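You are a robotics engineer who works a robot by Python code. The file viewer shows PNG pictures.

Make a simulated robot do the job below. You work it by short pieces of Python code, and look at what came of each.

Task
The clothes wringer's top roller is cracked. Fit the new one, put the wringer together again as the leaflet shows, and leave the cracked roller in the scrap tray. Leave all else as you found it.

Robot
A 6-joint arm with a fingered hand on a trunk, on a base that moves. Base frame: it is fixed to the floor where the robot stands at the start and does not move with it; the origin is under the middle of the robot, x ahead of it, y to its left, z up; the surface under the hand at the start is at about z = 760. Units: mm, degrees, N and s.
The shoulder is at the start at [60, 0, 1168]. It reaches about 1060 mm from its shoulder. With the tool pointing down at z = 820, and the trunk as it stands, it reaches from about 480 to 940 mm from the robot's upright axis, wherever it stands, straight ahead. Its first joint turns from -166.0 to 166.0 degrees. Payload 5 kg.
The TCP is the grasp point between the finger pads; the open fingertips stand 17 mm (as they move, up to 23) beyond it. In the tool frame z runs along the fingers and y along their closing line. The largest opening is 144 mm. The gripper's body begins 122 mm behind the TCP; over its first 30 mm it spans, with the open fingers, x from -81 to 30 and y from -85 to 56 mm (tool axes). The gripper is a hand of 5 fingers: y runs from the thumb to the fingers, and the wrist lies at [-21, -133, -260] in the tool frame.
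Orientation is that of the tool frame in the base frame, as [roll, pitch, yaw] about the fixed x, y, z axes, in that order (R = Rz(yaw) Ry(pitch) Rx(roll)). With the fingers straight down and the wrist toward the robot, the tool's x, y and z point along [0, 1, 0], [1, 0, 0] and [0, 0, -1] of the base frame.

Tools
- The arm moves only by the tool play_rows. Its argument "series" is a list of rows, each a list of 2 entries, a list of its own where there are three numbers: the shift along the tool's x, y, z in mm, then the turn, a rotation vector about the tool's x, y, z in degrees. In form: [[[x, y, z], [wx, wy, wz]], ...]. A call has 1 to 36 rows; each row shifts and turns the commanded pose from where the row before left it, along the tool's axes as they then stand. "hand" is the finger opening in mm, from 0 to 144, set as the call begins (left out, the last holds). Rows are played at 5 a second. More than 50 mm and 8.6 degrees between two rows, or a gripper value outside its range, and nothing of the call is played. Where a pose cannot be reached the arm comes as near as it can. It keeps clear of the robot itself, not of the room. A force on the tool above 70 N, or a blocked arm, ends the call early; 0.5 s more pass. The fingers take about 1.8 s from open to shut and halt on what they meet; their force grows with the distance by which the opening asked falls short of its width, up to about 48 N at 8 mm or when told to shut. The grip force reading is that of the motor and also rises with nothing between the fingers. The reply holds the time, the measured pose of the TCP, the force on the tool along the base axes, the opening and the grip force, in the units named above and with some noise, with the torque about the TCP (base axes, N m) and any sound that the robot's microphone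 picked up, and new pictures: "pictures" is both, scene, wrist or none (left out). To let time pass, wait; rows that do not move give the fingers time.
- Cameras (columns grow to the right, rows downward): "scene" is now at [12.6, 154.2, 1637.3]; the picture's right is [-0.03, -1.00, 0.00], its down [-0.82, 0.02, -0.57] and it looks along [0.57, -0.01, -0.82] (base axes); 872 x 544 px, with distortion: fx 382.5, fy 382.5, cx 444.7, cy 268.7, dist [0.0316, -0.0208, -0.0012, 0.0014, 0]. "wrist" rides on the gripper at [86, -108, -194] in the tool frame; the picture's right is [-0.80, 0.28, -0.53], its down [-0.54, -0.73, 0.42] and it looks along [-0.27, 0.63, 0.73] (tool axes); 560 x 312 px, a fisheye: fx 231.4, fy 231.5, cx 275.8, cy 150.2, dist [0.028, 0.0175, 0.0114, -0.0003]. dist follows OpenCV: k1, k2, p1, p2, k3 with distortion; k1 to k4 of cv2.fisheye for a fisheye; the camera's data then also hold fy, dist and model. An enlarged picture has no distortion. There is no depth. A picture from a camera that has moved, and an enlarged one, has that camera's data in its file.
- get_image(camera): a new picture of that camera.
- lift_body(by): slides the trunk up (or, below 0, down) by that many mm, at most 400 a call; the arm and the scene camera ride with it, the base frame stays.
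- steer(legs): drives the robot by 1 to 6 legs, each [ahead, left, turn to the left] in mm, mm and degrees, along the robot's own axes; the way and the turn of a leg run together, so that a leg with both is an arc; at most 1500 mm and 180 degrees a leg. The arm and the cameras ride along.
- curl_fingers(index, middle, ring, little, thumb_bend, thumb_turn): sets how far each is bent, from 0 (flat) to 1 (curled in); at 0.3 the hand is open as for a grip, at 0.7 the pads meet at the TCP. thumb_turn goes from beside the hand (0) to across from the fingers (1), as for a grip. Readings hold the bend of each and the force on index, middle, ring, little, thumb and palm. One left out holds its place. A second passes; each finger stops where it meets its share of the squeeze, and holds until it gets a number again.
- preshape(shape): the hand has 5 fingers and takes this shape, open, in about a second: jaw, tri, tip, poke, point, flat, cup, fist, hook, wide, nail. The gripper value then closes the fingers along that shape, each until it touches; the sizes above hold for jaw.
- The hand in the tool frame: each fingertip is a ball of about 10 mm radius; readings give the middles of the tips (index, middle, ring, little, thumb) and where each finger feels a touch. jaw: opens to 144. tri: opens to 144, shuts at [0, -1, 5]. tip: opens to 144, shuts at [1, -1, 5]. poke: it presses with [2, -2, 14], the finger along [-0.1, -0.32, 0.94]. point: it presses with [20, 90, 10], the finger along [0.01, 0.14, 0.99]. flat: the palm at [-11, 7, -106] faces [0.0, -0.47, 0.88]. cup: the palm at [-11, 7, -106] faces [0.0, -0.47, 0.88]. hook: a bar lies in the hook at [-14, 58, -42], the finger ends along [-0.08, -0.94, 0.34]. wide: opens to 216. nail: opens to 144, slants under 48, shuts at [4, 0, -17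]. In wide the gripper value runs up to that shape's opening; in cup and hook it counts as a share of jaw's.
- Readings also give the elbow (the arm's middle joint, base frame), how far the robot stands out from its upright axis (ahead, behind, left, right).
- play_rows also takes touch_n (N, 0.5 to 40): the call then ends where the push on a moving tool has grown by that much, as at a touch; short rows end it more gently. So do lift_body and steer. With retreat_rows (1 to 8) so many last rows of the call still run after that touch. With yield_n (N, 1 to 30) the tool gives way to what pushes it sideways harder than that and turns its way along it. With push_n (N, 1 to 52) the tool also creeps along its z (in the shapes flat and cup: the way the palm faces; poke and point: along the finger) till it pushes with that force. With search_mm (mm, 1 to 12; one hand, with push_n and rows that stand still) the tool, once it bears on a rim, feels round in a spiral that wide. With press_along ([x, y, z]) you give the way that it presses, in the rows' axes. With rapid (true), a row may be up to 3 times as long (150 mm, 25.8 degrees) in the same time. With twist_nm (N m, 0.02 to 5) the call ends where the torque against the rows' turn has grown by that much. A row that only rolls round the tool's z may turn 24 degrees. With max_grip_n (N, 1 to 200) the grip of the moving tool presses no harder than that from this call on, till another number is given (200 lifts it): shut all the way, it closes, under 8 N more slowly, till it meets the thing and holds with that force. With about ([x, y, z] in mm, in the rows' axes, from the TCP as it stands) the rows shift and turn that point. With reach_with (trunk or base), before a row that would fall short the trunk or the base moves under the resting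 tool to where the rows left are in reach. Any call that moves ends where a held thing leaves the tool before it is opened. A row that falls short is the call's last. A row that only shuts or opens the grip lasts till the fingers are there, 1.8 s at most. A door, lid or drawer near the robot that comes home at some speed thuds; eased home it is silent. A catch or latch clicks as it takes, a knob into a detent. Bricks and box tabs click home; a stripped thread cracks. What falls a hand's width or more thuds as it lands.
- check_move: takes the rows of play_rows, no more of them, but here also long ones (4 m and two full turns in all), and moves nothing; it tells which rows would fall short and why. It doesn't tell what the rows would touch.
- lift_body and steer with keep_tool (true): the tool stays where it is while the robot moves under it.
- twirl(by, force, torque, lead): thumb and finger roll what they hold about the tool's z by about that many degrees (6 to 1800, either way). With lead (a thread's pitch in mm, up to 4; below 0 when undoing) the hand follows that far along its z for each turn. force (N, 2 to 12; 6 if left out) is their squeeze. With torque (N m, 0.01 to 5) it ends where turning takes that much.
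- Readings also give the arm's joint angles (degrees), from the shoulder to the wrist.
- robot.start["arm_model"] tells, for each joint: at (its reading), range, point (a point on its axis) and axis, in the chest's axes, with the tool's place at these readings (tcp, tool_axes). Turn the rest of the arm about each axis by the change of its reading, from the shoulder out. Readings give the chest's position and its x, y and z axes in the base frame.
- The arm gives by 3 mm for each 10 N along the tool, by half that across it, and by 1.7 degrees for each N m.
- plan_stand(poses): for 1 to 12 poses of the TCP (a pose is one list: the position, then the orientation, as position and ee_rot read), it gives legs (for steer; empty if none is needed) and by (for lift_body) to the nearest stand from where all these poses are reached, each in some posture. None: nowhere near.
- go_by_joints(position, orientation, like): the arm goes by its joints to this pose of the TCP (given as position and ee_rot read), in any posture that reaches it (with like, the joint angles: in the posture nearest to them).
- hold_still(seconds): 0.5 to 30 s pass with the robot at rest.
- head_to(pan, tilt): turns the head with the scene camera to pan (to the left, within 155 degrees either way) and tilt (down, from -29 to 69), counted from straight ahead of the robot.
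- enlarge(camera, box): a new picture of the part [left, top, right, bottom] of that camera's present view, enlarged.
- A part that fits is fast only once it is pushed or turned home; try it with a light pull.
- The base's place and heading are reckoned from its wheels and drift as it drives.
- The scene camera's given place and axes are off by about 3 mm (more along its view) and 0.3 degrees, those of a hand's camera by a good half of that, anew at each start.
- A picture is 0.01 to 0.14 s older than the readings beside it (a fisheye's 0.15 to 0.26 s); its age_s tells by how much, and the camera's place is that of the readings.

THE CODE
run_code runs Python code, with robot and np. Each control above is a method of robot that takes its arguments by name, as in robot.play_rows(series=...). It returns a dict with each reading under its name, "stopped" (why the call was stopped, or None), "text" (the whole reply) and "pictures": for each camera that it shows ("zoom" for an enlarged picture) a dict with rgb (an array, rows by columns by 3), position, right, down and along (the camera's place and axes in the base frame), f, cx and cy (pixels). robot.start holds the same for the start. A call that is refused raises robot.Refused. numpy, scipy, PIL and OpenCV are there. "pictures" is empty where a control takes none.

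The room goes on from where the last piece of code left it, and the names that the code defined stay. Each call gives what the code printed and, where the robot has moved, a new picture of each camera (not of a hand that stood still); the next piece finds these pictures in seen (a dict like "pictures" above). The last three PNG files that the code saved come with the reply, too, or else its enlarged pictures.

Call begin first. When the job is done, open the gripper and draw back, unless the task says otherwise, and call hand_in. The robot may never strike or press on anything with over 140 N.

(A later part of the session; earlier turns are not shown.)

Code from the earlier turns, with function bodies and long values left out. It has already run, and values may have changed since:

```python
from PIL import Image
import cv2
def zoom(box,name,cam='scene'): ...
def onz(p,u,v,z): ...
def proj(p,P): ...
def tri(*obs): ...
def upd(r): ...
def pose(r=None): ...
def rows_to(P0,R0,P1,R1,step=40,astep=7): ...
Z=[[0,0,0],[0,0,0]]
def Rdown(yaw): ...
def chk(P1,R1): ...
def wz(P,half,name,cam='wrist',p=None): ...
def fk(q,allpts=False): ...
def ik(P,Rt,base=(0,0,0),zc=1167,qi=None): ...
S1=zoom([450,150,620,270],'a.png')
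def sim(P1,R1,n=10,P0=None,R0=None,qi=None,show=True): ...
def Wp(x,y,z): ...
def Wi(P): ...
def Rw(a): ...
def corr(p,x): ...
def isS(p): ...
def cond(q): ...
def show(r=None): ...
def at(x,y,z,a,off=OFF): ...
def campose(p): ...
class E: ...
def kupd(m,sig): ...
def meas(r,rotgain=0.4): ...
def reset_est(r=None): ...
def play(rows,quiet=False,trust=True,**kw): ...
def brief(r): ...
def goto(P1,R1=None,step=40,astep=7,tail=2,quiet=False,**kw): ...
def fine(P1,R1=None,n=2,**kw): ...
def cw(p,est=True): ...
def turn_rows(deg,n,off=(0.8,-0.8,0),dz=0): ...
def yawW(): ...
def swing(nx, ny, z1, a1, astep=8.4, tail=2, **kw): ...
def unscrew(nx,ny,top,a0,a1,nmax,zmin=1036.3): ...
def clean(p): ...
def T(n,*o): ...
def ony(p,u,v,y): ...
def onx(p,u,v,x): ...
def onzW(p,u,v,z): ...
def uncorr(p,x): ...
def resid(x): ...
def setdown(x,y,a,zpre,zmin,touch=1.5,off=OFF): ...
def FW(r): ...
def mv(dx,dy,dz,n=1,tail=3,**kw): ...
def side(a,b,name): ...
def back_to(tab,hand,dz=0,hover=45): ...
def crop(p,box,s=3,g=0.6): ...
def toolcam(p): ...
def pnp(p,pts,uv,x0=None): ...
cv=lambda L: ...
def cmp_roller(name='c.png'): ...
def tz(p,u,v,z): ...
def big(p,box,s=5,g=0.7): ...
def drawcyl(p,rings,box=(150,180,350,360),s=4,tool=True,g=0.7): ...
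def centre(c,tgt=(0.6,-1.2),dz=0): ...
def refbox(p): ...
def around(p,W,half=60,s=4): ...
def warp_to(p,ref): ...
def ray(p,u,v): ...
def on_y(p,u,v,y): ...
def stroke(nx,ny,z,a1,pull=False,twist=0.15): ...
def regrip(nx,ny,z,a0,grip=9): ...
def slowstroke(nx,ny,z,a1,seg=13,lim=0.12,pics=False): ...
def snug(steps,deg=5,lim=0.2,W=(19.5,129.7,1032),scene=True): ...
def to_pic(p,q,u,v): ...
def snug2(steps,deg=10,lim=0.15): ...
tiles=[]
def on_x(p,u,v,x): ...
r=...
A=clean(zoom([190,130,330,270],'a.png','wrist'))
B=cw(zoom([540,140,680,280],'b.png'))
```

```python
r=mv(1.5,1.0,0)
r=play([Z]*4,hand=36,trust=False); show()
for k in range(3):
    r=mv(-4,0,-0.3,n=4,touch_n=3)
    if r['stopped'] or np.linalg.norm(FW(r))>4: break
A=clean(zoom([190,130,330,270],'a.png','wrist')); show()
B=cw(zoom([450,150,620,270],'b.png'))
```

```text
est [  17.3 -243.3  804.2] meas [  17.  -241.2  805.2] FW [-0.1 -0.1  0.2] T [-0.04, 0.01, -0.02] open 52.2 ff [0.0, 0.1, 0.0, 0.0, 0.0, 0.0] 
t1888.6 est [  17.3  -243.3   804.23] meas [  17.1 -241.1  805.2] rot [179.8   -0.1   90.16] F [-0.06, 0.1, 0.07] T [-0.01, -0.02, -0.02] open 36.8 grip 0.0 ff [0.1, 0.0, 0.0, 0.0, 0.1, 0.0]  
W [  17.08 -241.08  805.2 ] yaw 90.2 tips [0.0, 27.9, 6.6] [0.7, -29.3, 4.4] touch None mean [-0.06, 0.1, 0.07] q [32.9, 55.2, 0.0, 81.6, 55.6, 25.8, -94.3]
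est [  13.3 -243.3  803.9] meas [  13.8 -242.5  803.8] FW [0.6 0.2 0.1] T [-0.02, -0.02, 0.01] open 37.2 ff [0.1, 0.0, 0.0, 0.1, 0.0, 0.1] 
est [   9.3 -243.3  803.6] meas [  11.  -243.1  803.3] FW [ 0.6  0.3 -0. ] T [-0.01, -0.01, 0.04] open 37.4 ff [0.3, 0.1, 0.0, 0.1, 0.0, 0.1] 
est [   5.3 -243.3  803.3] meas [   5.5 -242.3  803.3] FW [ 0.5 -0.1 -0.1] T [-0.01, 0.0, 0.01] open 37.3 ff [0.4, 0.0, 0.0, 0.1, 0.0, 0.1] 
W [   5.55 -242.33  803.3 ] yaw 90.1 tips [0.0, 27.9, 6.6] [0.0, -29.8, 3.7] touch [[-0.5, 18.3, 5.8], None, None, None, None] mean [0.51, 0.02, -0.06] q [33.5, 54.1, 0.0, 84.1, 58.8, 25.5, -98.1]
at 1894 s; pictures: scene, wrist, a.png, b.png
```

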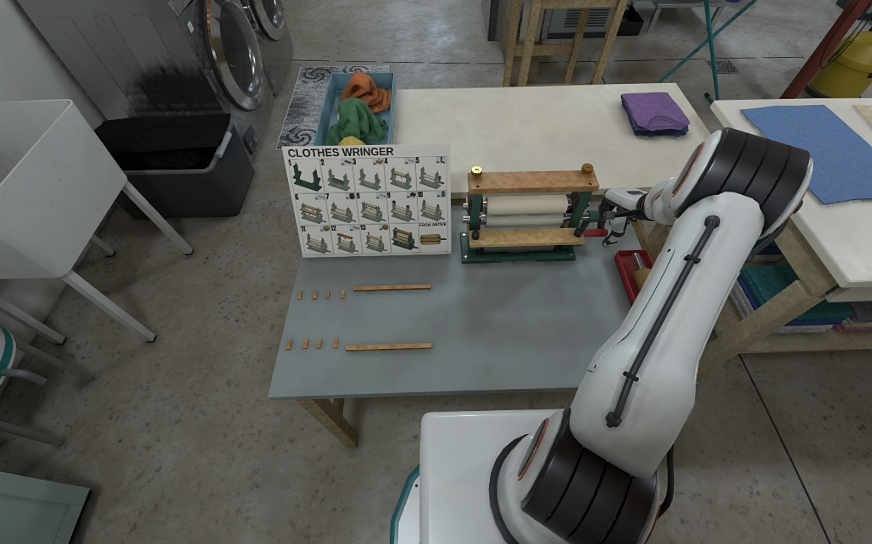

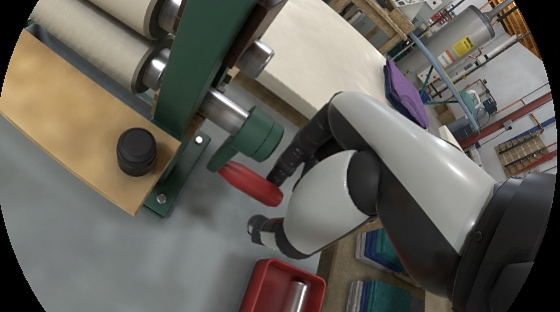

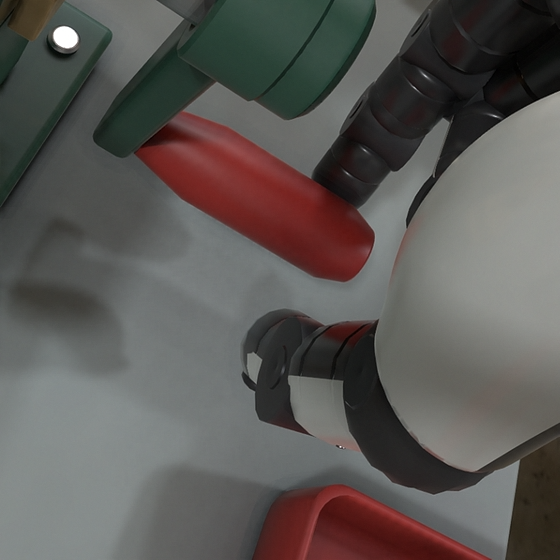

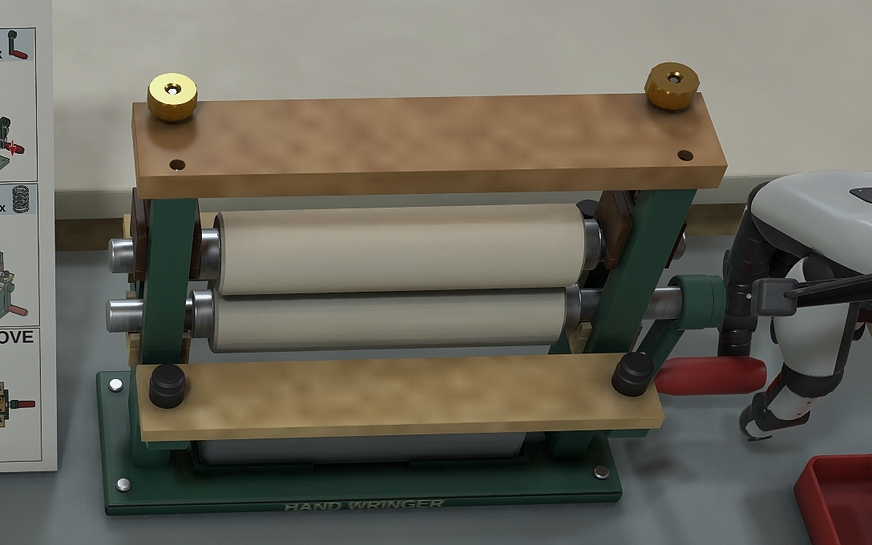

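```python
for k in range(3):
    r=mv(-4.5,0,-0.2,n=4,touch_n=3)
    if r['stopped'] or np.linalg.norm(FW(r))>4: break
B1=cw(zoom([450,150,620,270],'z.png'))
r=mv(7,0,0,n=4,touch_n=3)
r=upd(robot.hold_still(seconds=3))
B2=cw(zoom([450,150,620,270],'z.png'))
Image.fromarray(np.vstack([S1['rgb'][144:424],B1['rgb'][150:430],B2['rgb'][150:430]])).resize((1308,1260),Image.BICUBIC).save('b.png')
```

```text
est [   0.8 -243.3  803.1] meas [   2.5 -241.7  803.2] FW [ 0.4 -0.3 -0.4] T [0.02, 0.0, 0.01] open 36.6 ff [0.2, 0.0, 0.1, 0.1, 0.1, 0.0] 
est [  -3.7 -243.3  802.9] meas [  -3.  -243.1  802.3] FW [ 0.3 -0.1 -0.2] T [0.03, -0.03, 0.01] open 37.2 ff [0.0, 0.1, 0.0, 0.0, 0.0, 0.0] 
est [  -8.2 -243.3  802.7] meas [  -6.2 -241.8  802.6] FW [ 1.  -0.1 -0.5] T [-0.01, 0.04, 0.01] open 39.5 ff [1.5, 0.0, 0.1, 0.1, 0.0, 0.0] 
est [  -1.2 -243.3  802.7] meas [   0.2 -243.3  803.4] FW [ 0.3 -0.   0. ] T [0.02, 0.03, 0.04] open 38.5 ff [0.0, 0.0, 0.1, 0.0, 0.0, 0.0]
at 1903 s; pictures: scene, wrist, z.png, b.png
```

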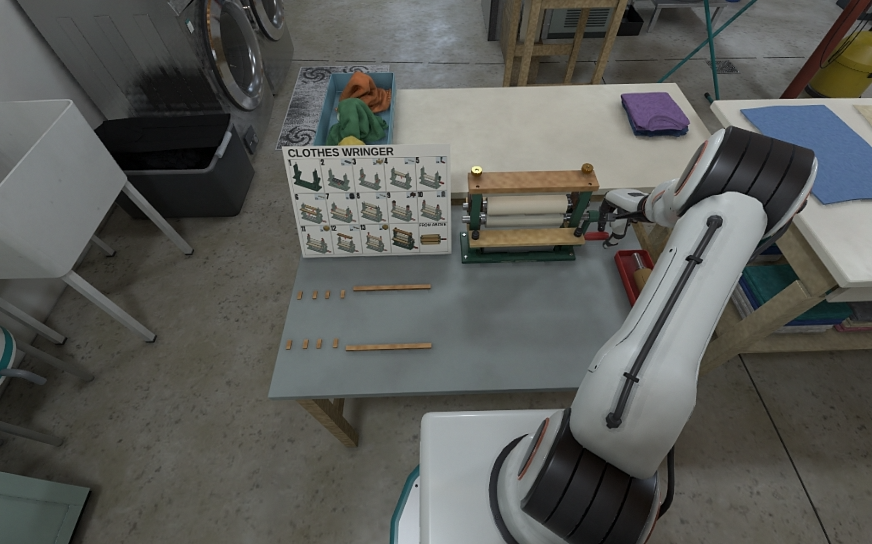

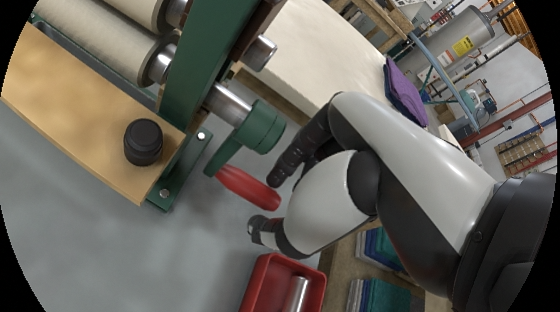

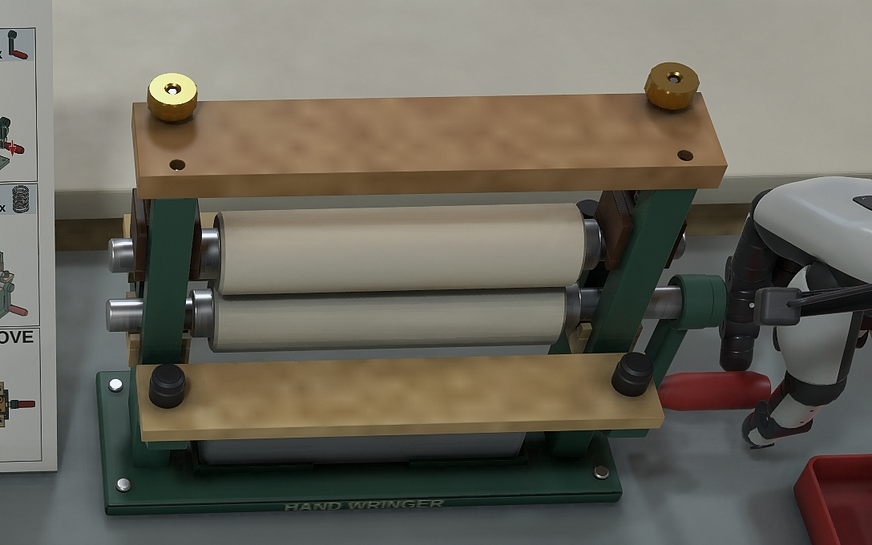

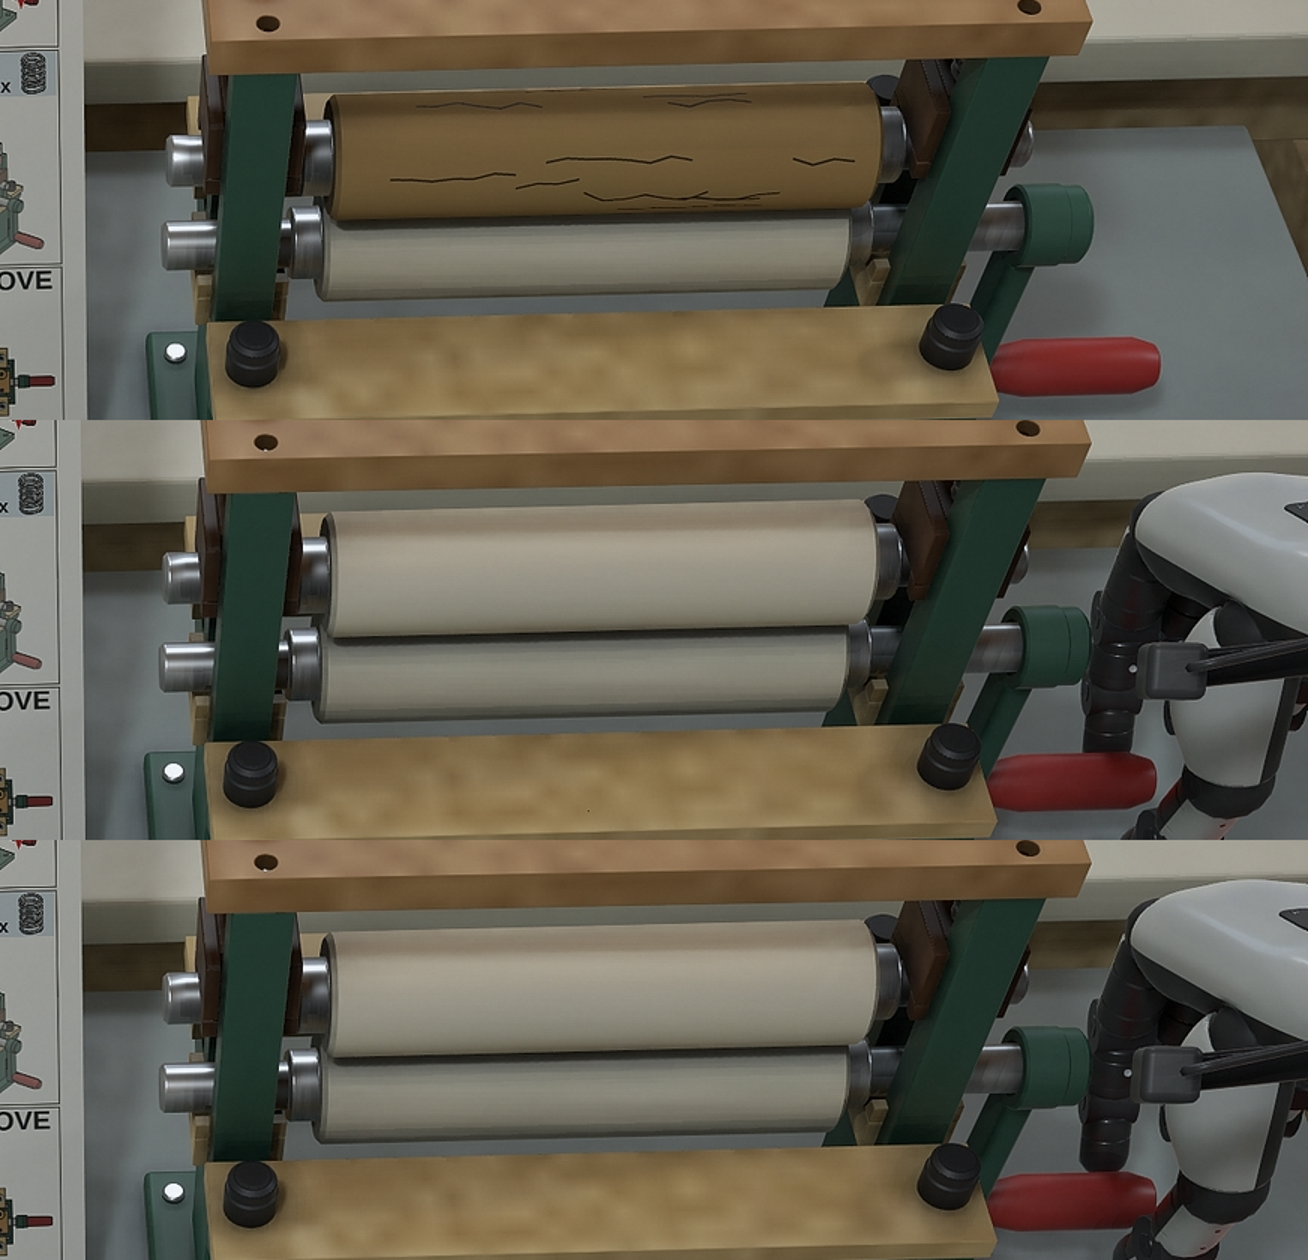

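```python
r=mv(4,-3,0,n=2)
r=play([Z]*3,hand=50,trust=False)
r=mv(0,0,50,n=10,touch_n=3)
if not r['stopped']:
    r=goto(*at(2,-250,1100,90),step=25)
    r=goto(*at(-190,-250,1120,130),hand=100,tail=4)
r=upd(robot.hold_still(seconds=5))
B=cw(zoom([450,150,620,270],'b.png')); side(S1,B,'a.png')
wz(Wp(-200,-320,780),90,'c.png','wrist'); print(r['text'][:400])
```

```text
est [   2.8 -246.3  802.7] meas [   3.8 -245.2  802.8] FW [-0.2 -0.  -0.2] T [0.0, -0.01, -0.01] open 38.5 ff [0.0, 0.0, 0.0, 0.1, 0.0, 0.0] 
t1905.3 est [   2.8  -246.3   802.73] meas [   3.9 -245.3  802.8] rot [179.9   -0.2   90.06] F [0.11, -0.28, 0.16] T [0.01, 0.01, -0.03] open 51.0 grip 0.1 ff [0.0, 0.0, 0.1, 0.0, 0.0, 0.1]  
est [   2.8 -246.3  852.7] meas [   3.5 -245.1  853. ] FW [-0.1  0.3 -0.4] T [-0.01, 0.0, 0.03] open 51.1 ff [0.0, 0.0, 0.1, 0.0, 0.0, 0.0] 
t1910.7 est [   4.2  -250.46 1100.5 ] meas [   5.1 -251.1 1100.7] rot [-179.7    -0.2    90.06] F [-0.38, -0.02, 1.09] T [-0.02, 0.01, 0.02] open 51.1 grip 0.1 ff [0.0, 0.0, 0.0, 0.1, 0.0, 0.0]  
t1912.7 est [-188.92 -249.45 1119.61] meas [-187.8 -249.4 1119.1] rot [-179.9     0.    129.46] F [-0.96, 0.24, 0.08] T [0.02, 0.01, -0.02] open 97.9 grip 0.2 ff [0.0, 0.0, 0.0, 0.1, 0.1, 0.1]  
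time: 1917.7
position: [695.9, -157.8, 1119.0]
ee_rot: [-179.8, 0.0, 147.2]
wrist_force: [0.8, -0.9, 0.0]
mean force: [0.02, 0.05, 0.04]
wrist_torque: [0.0, -0.03, 0.02]
opening: 97.9
grip_force: 0.0
shape: tip
bend: [0.42, 0.93, 0.95, 0.96, 0.43, 0.99]
finger forces: [0.0, 0.1, 0.1, 0.0, 0.1, 0.1]
fingertips: [[0.5, 59.9, 6.1], [-11.4, -6.7, -65.7], [-35.3, -9.7, -79.4], [-52.1, -12.8, -87.6], [-
at 1918 s; pictures: scene, wrist, b.png, a.png, c.png
```

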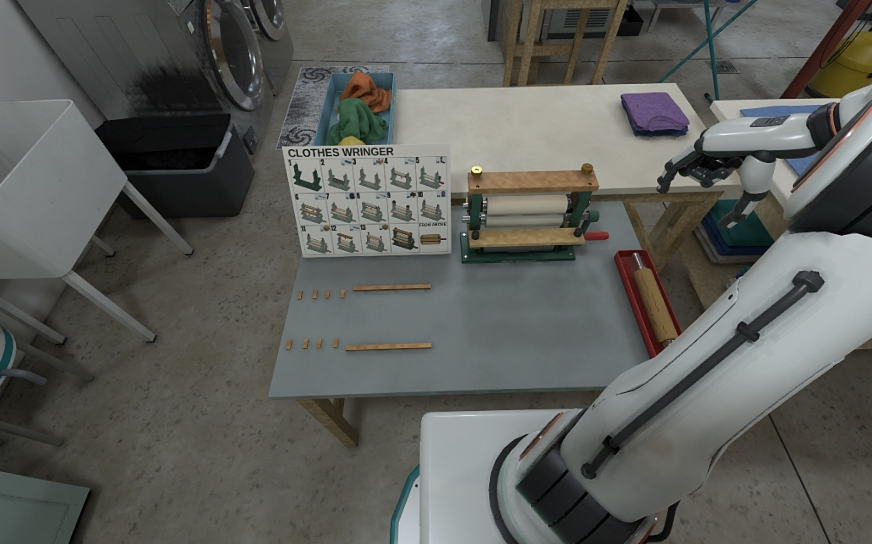

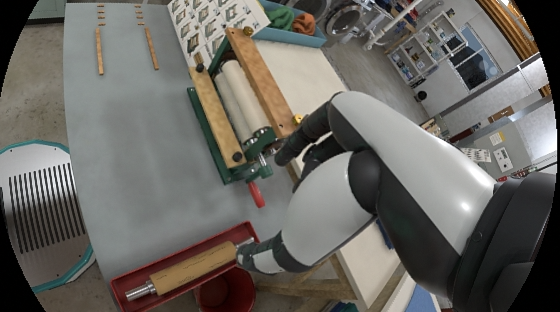

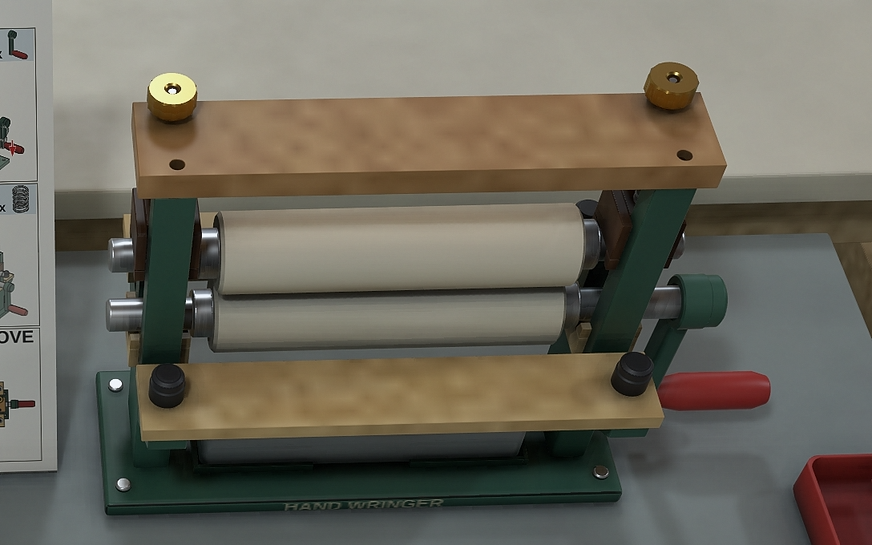

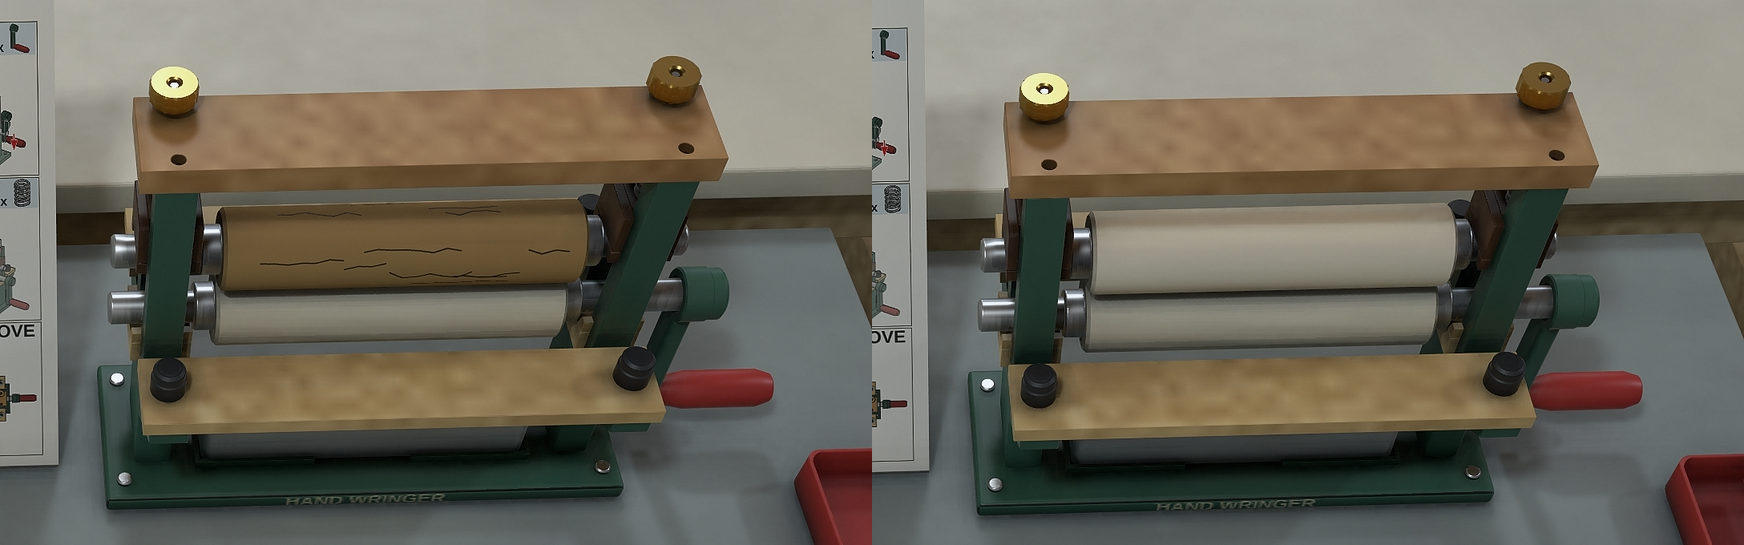

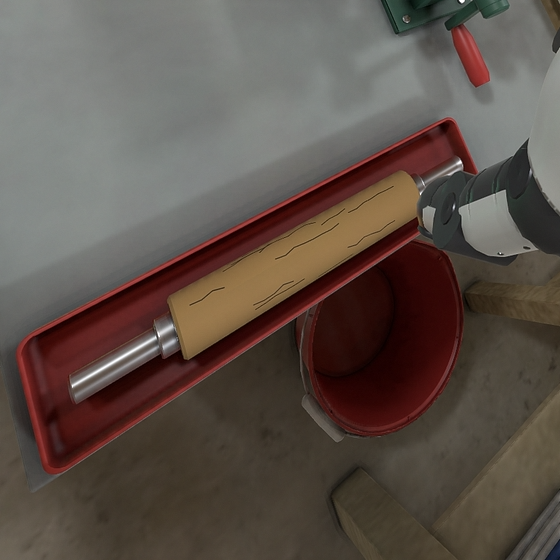

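Request:
hand_in()

```text
Handed in.
```

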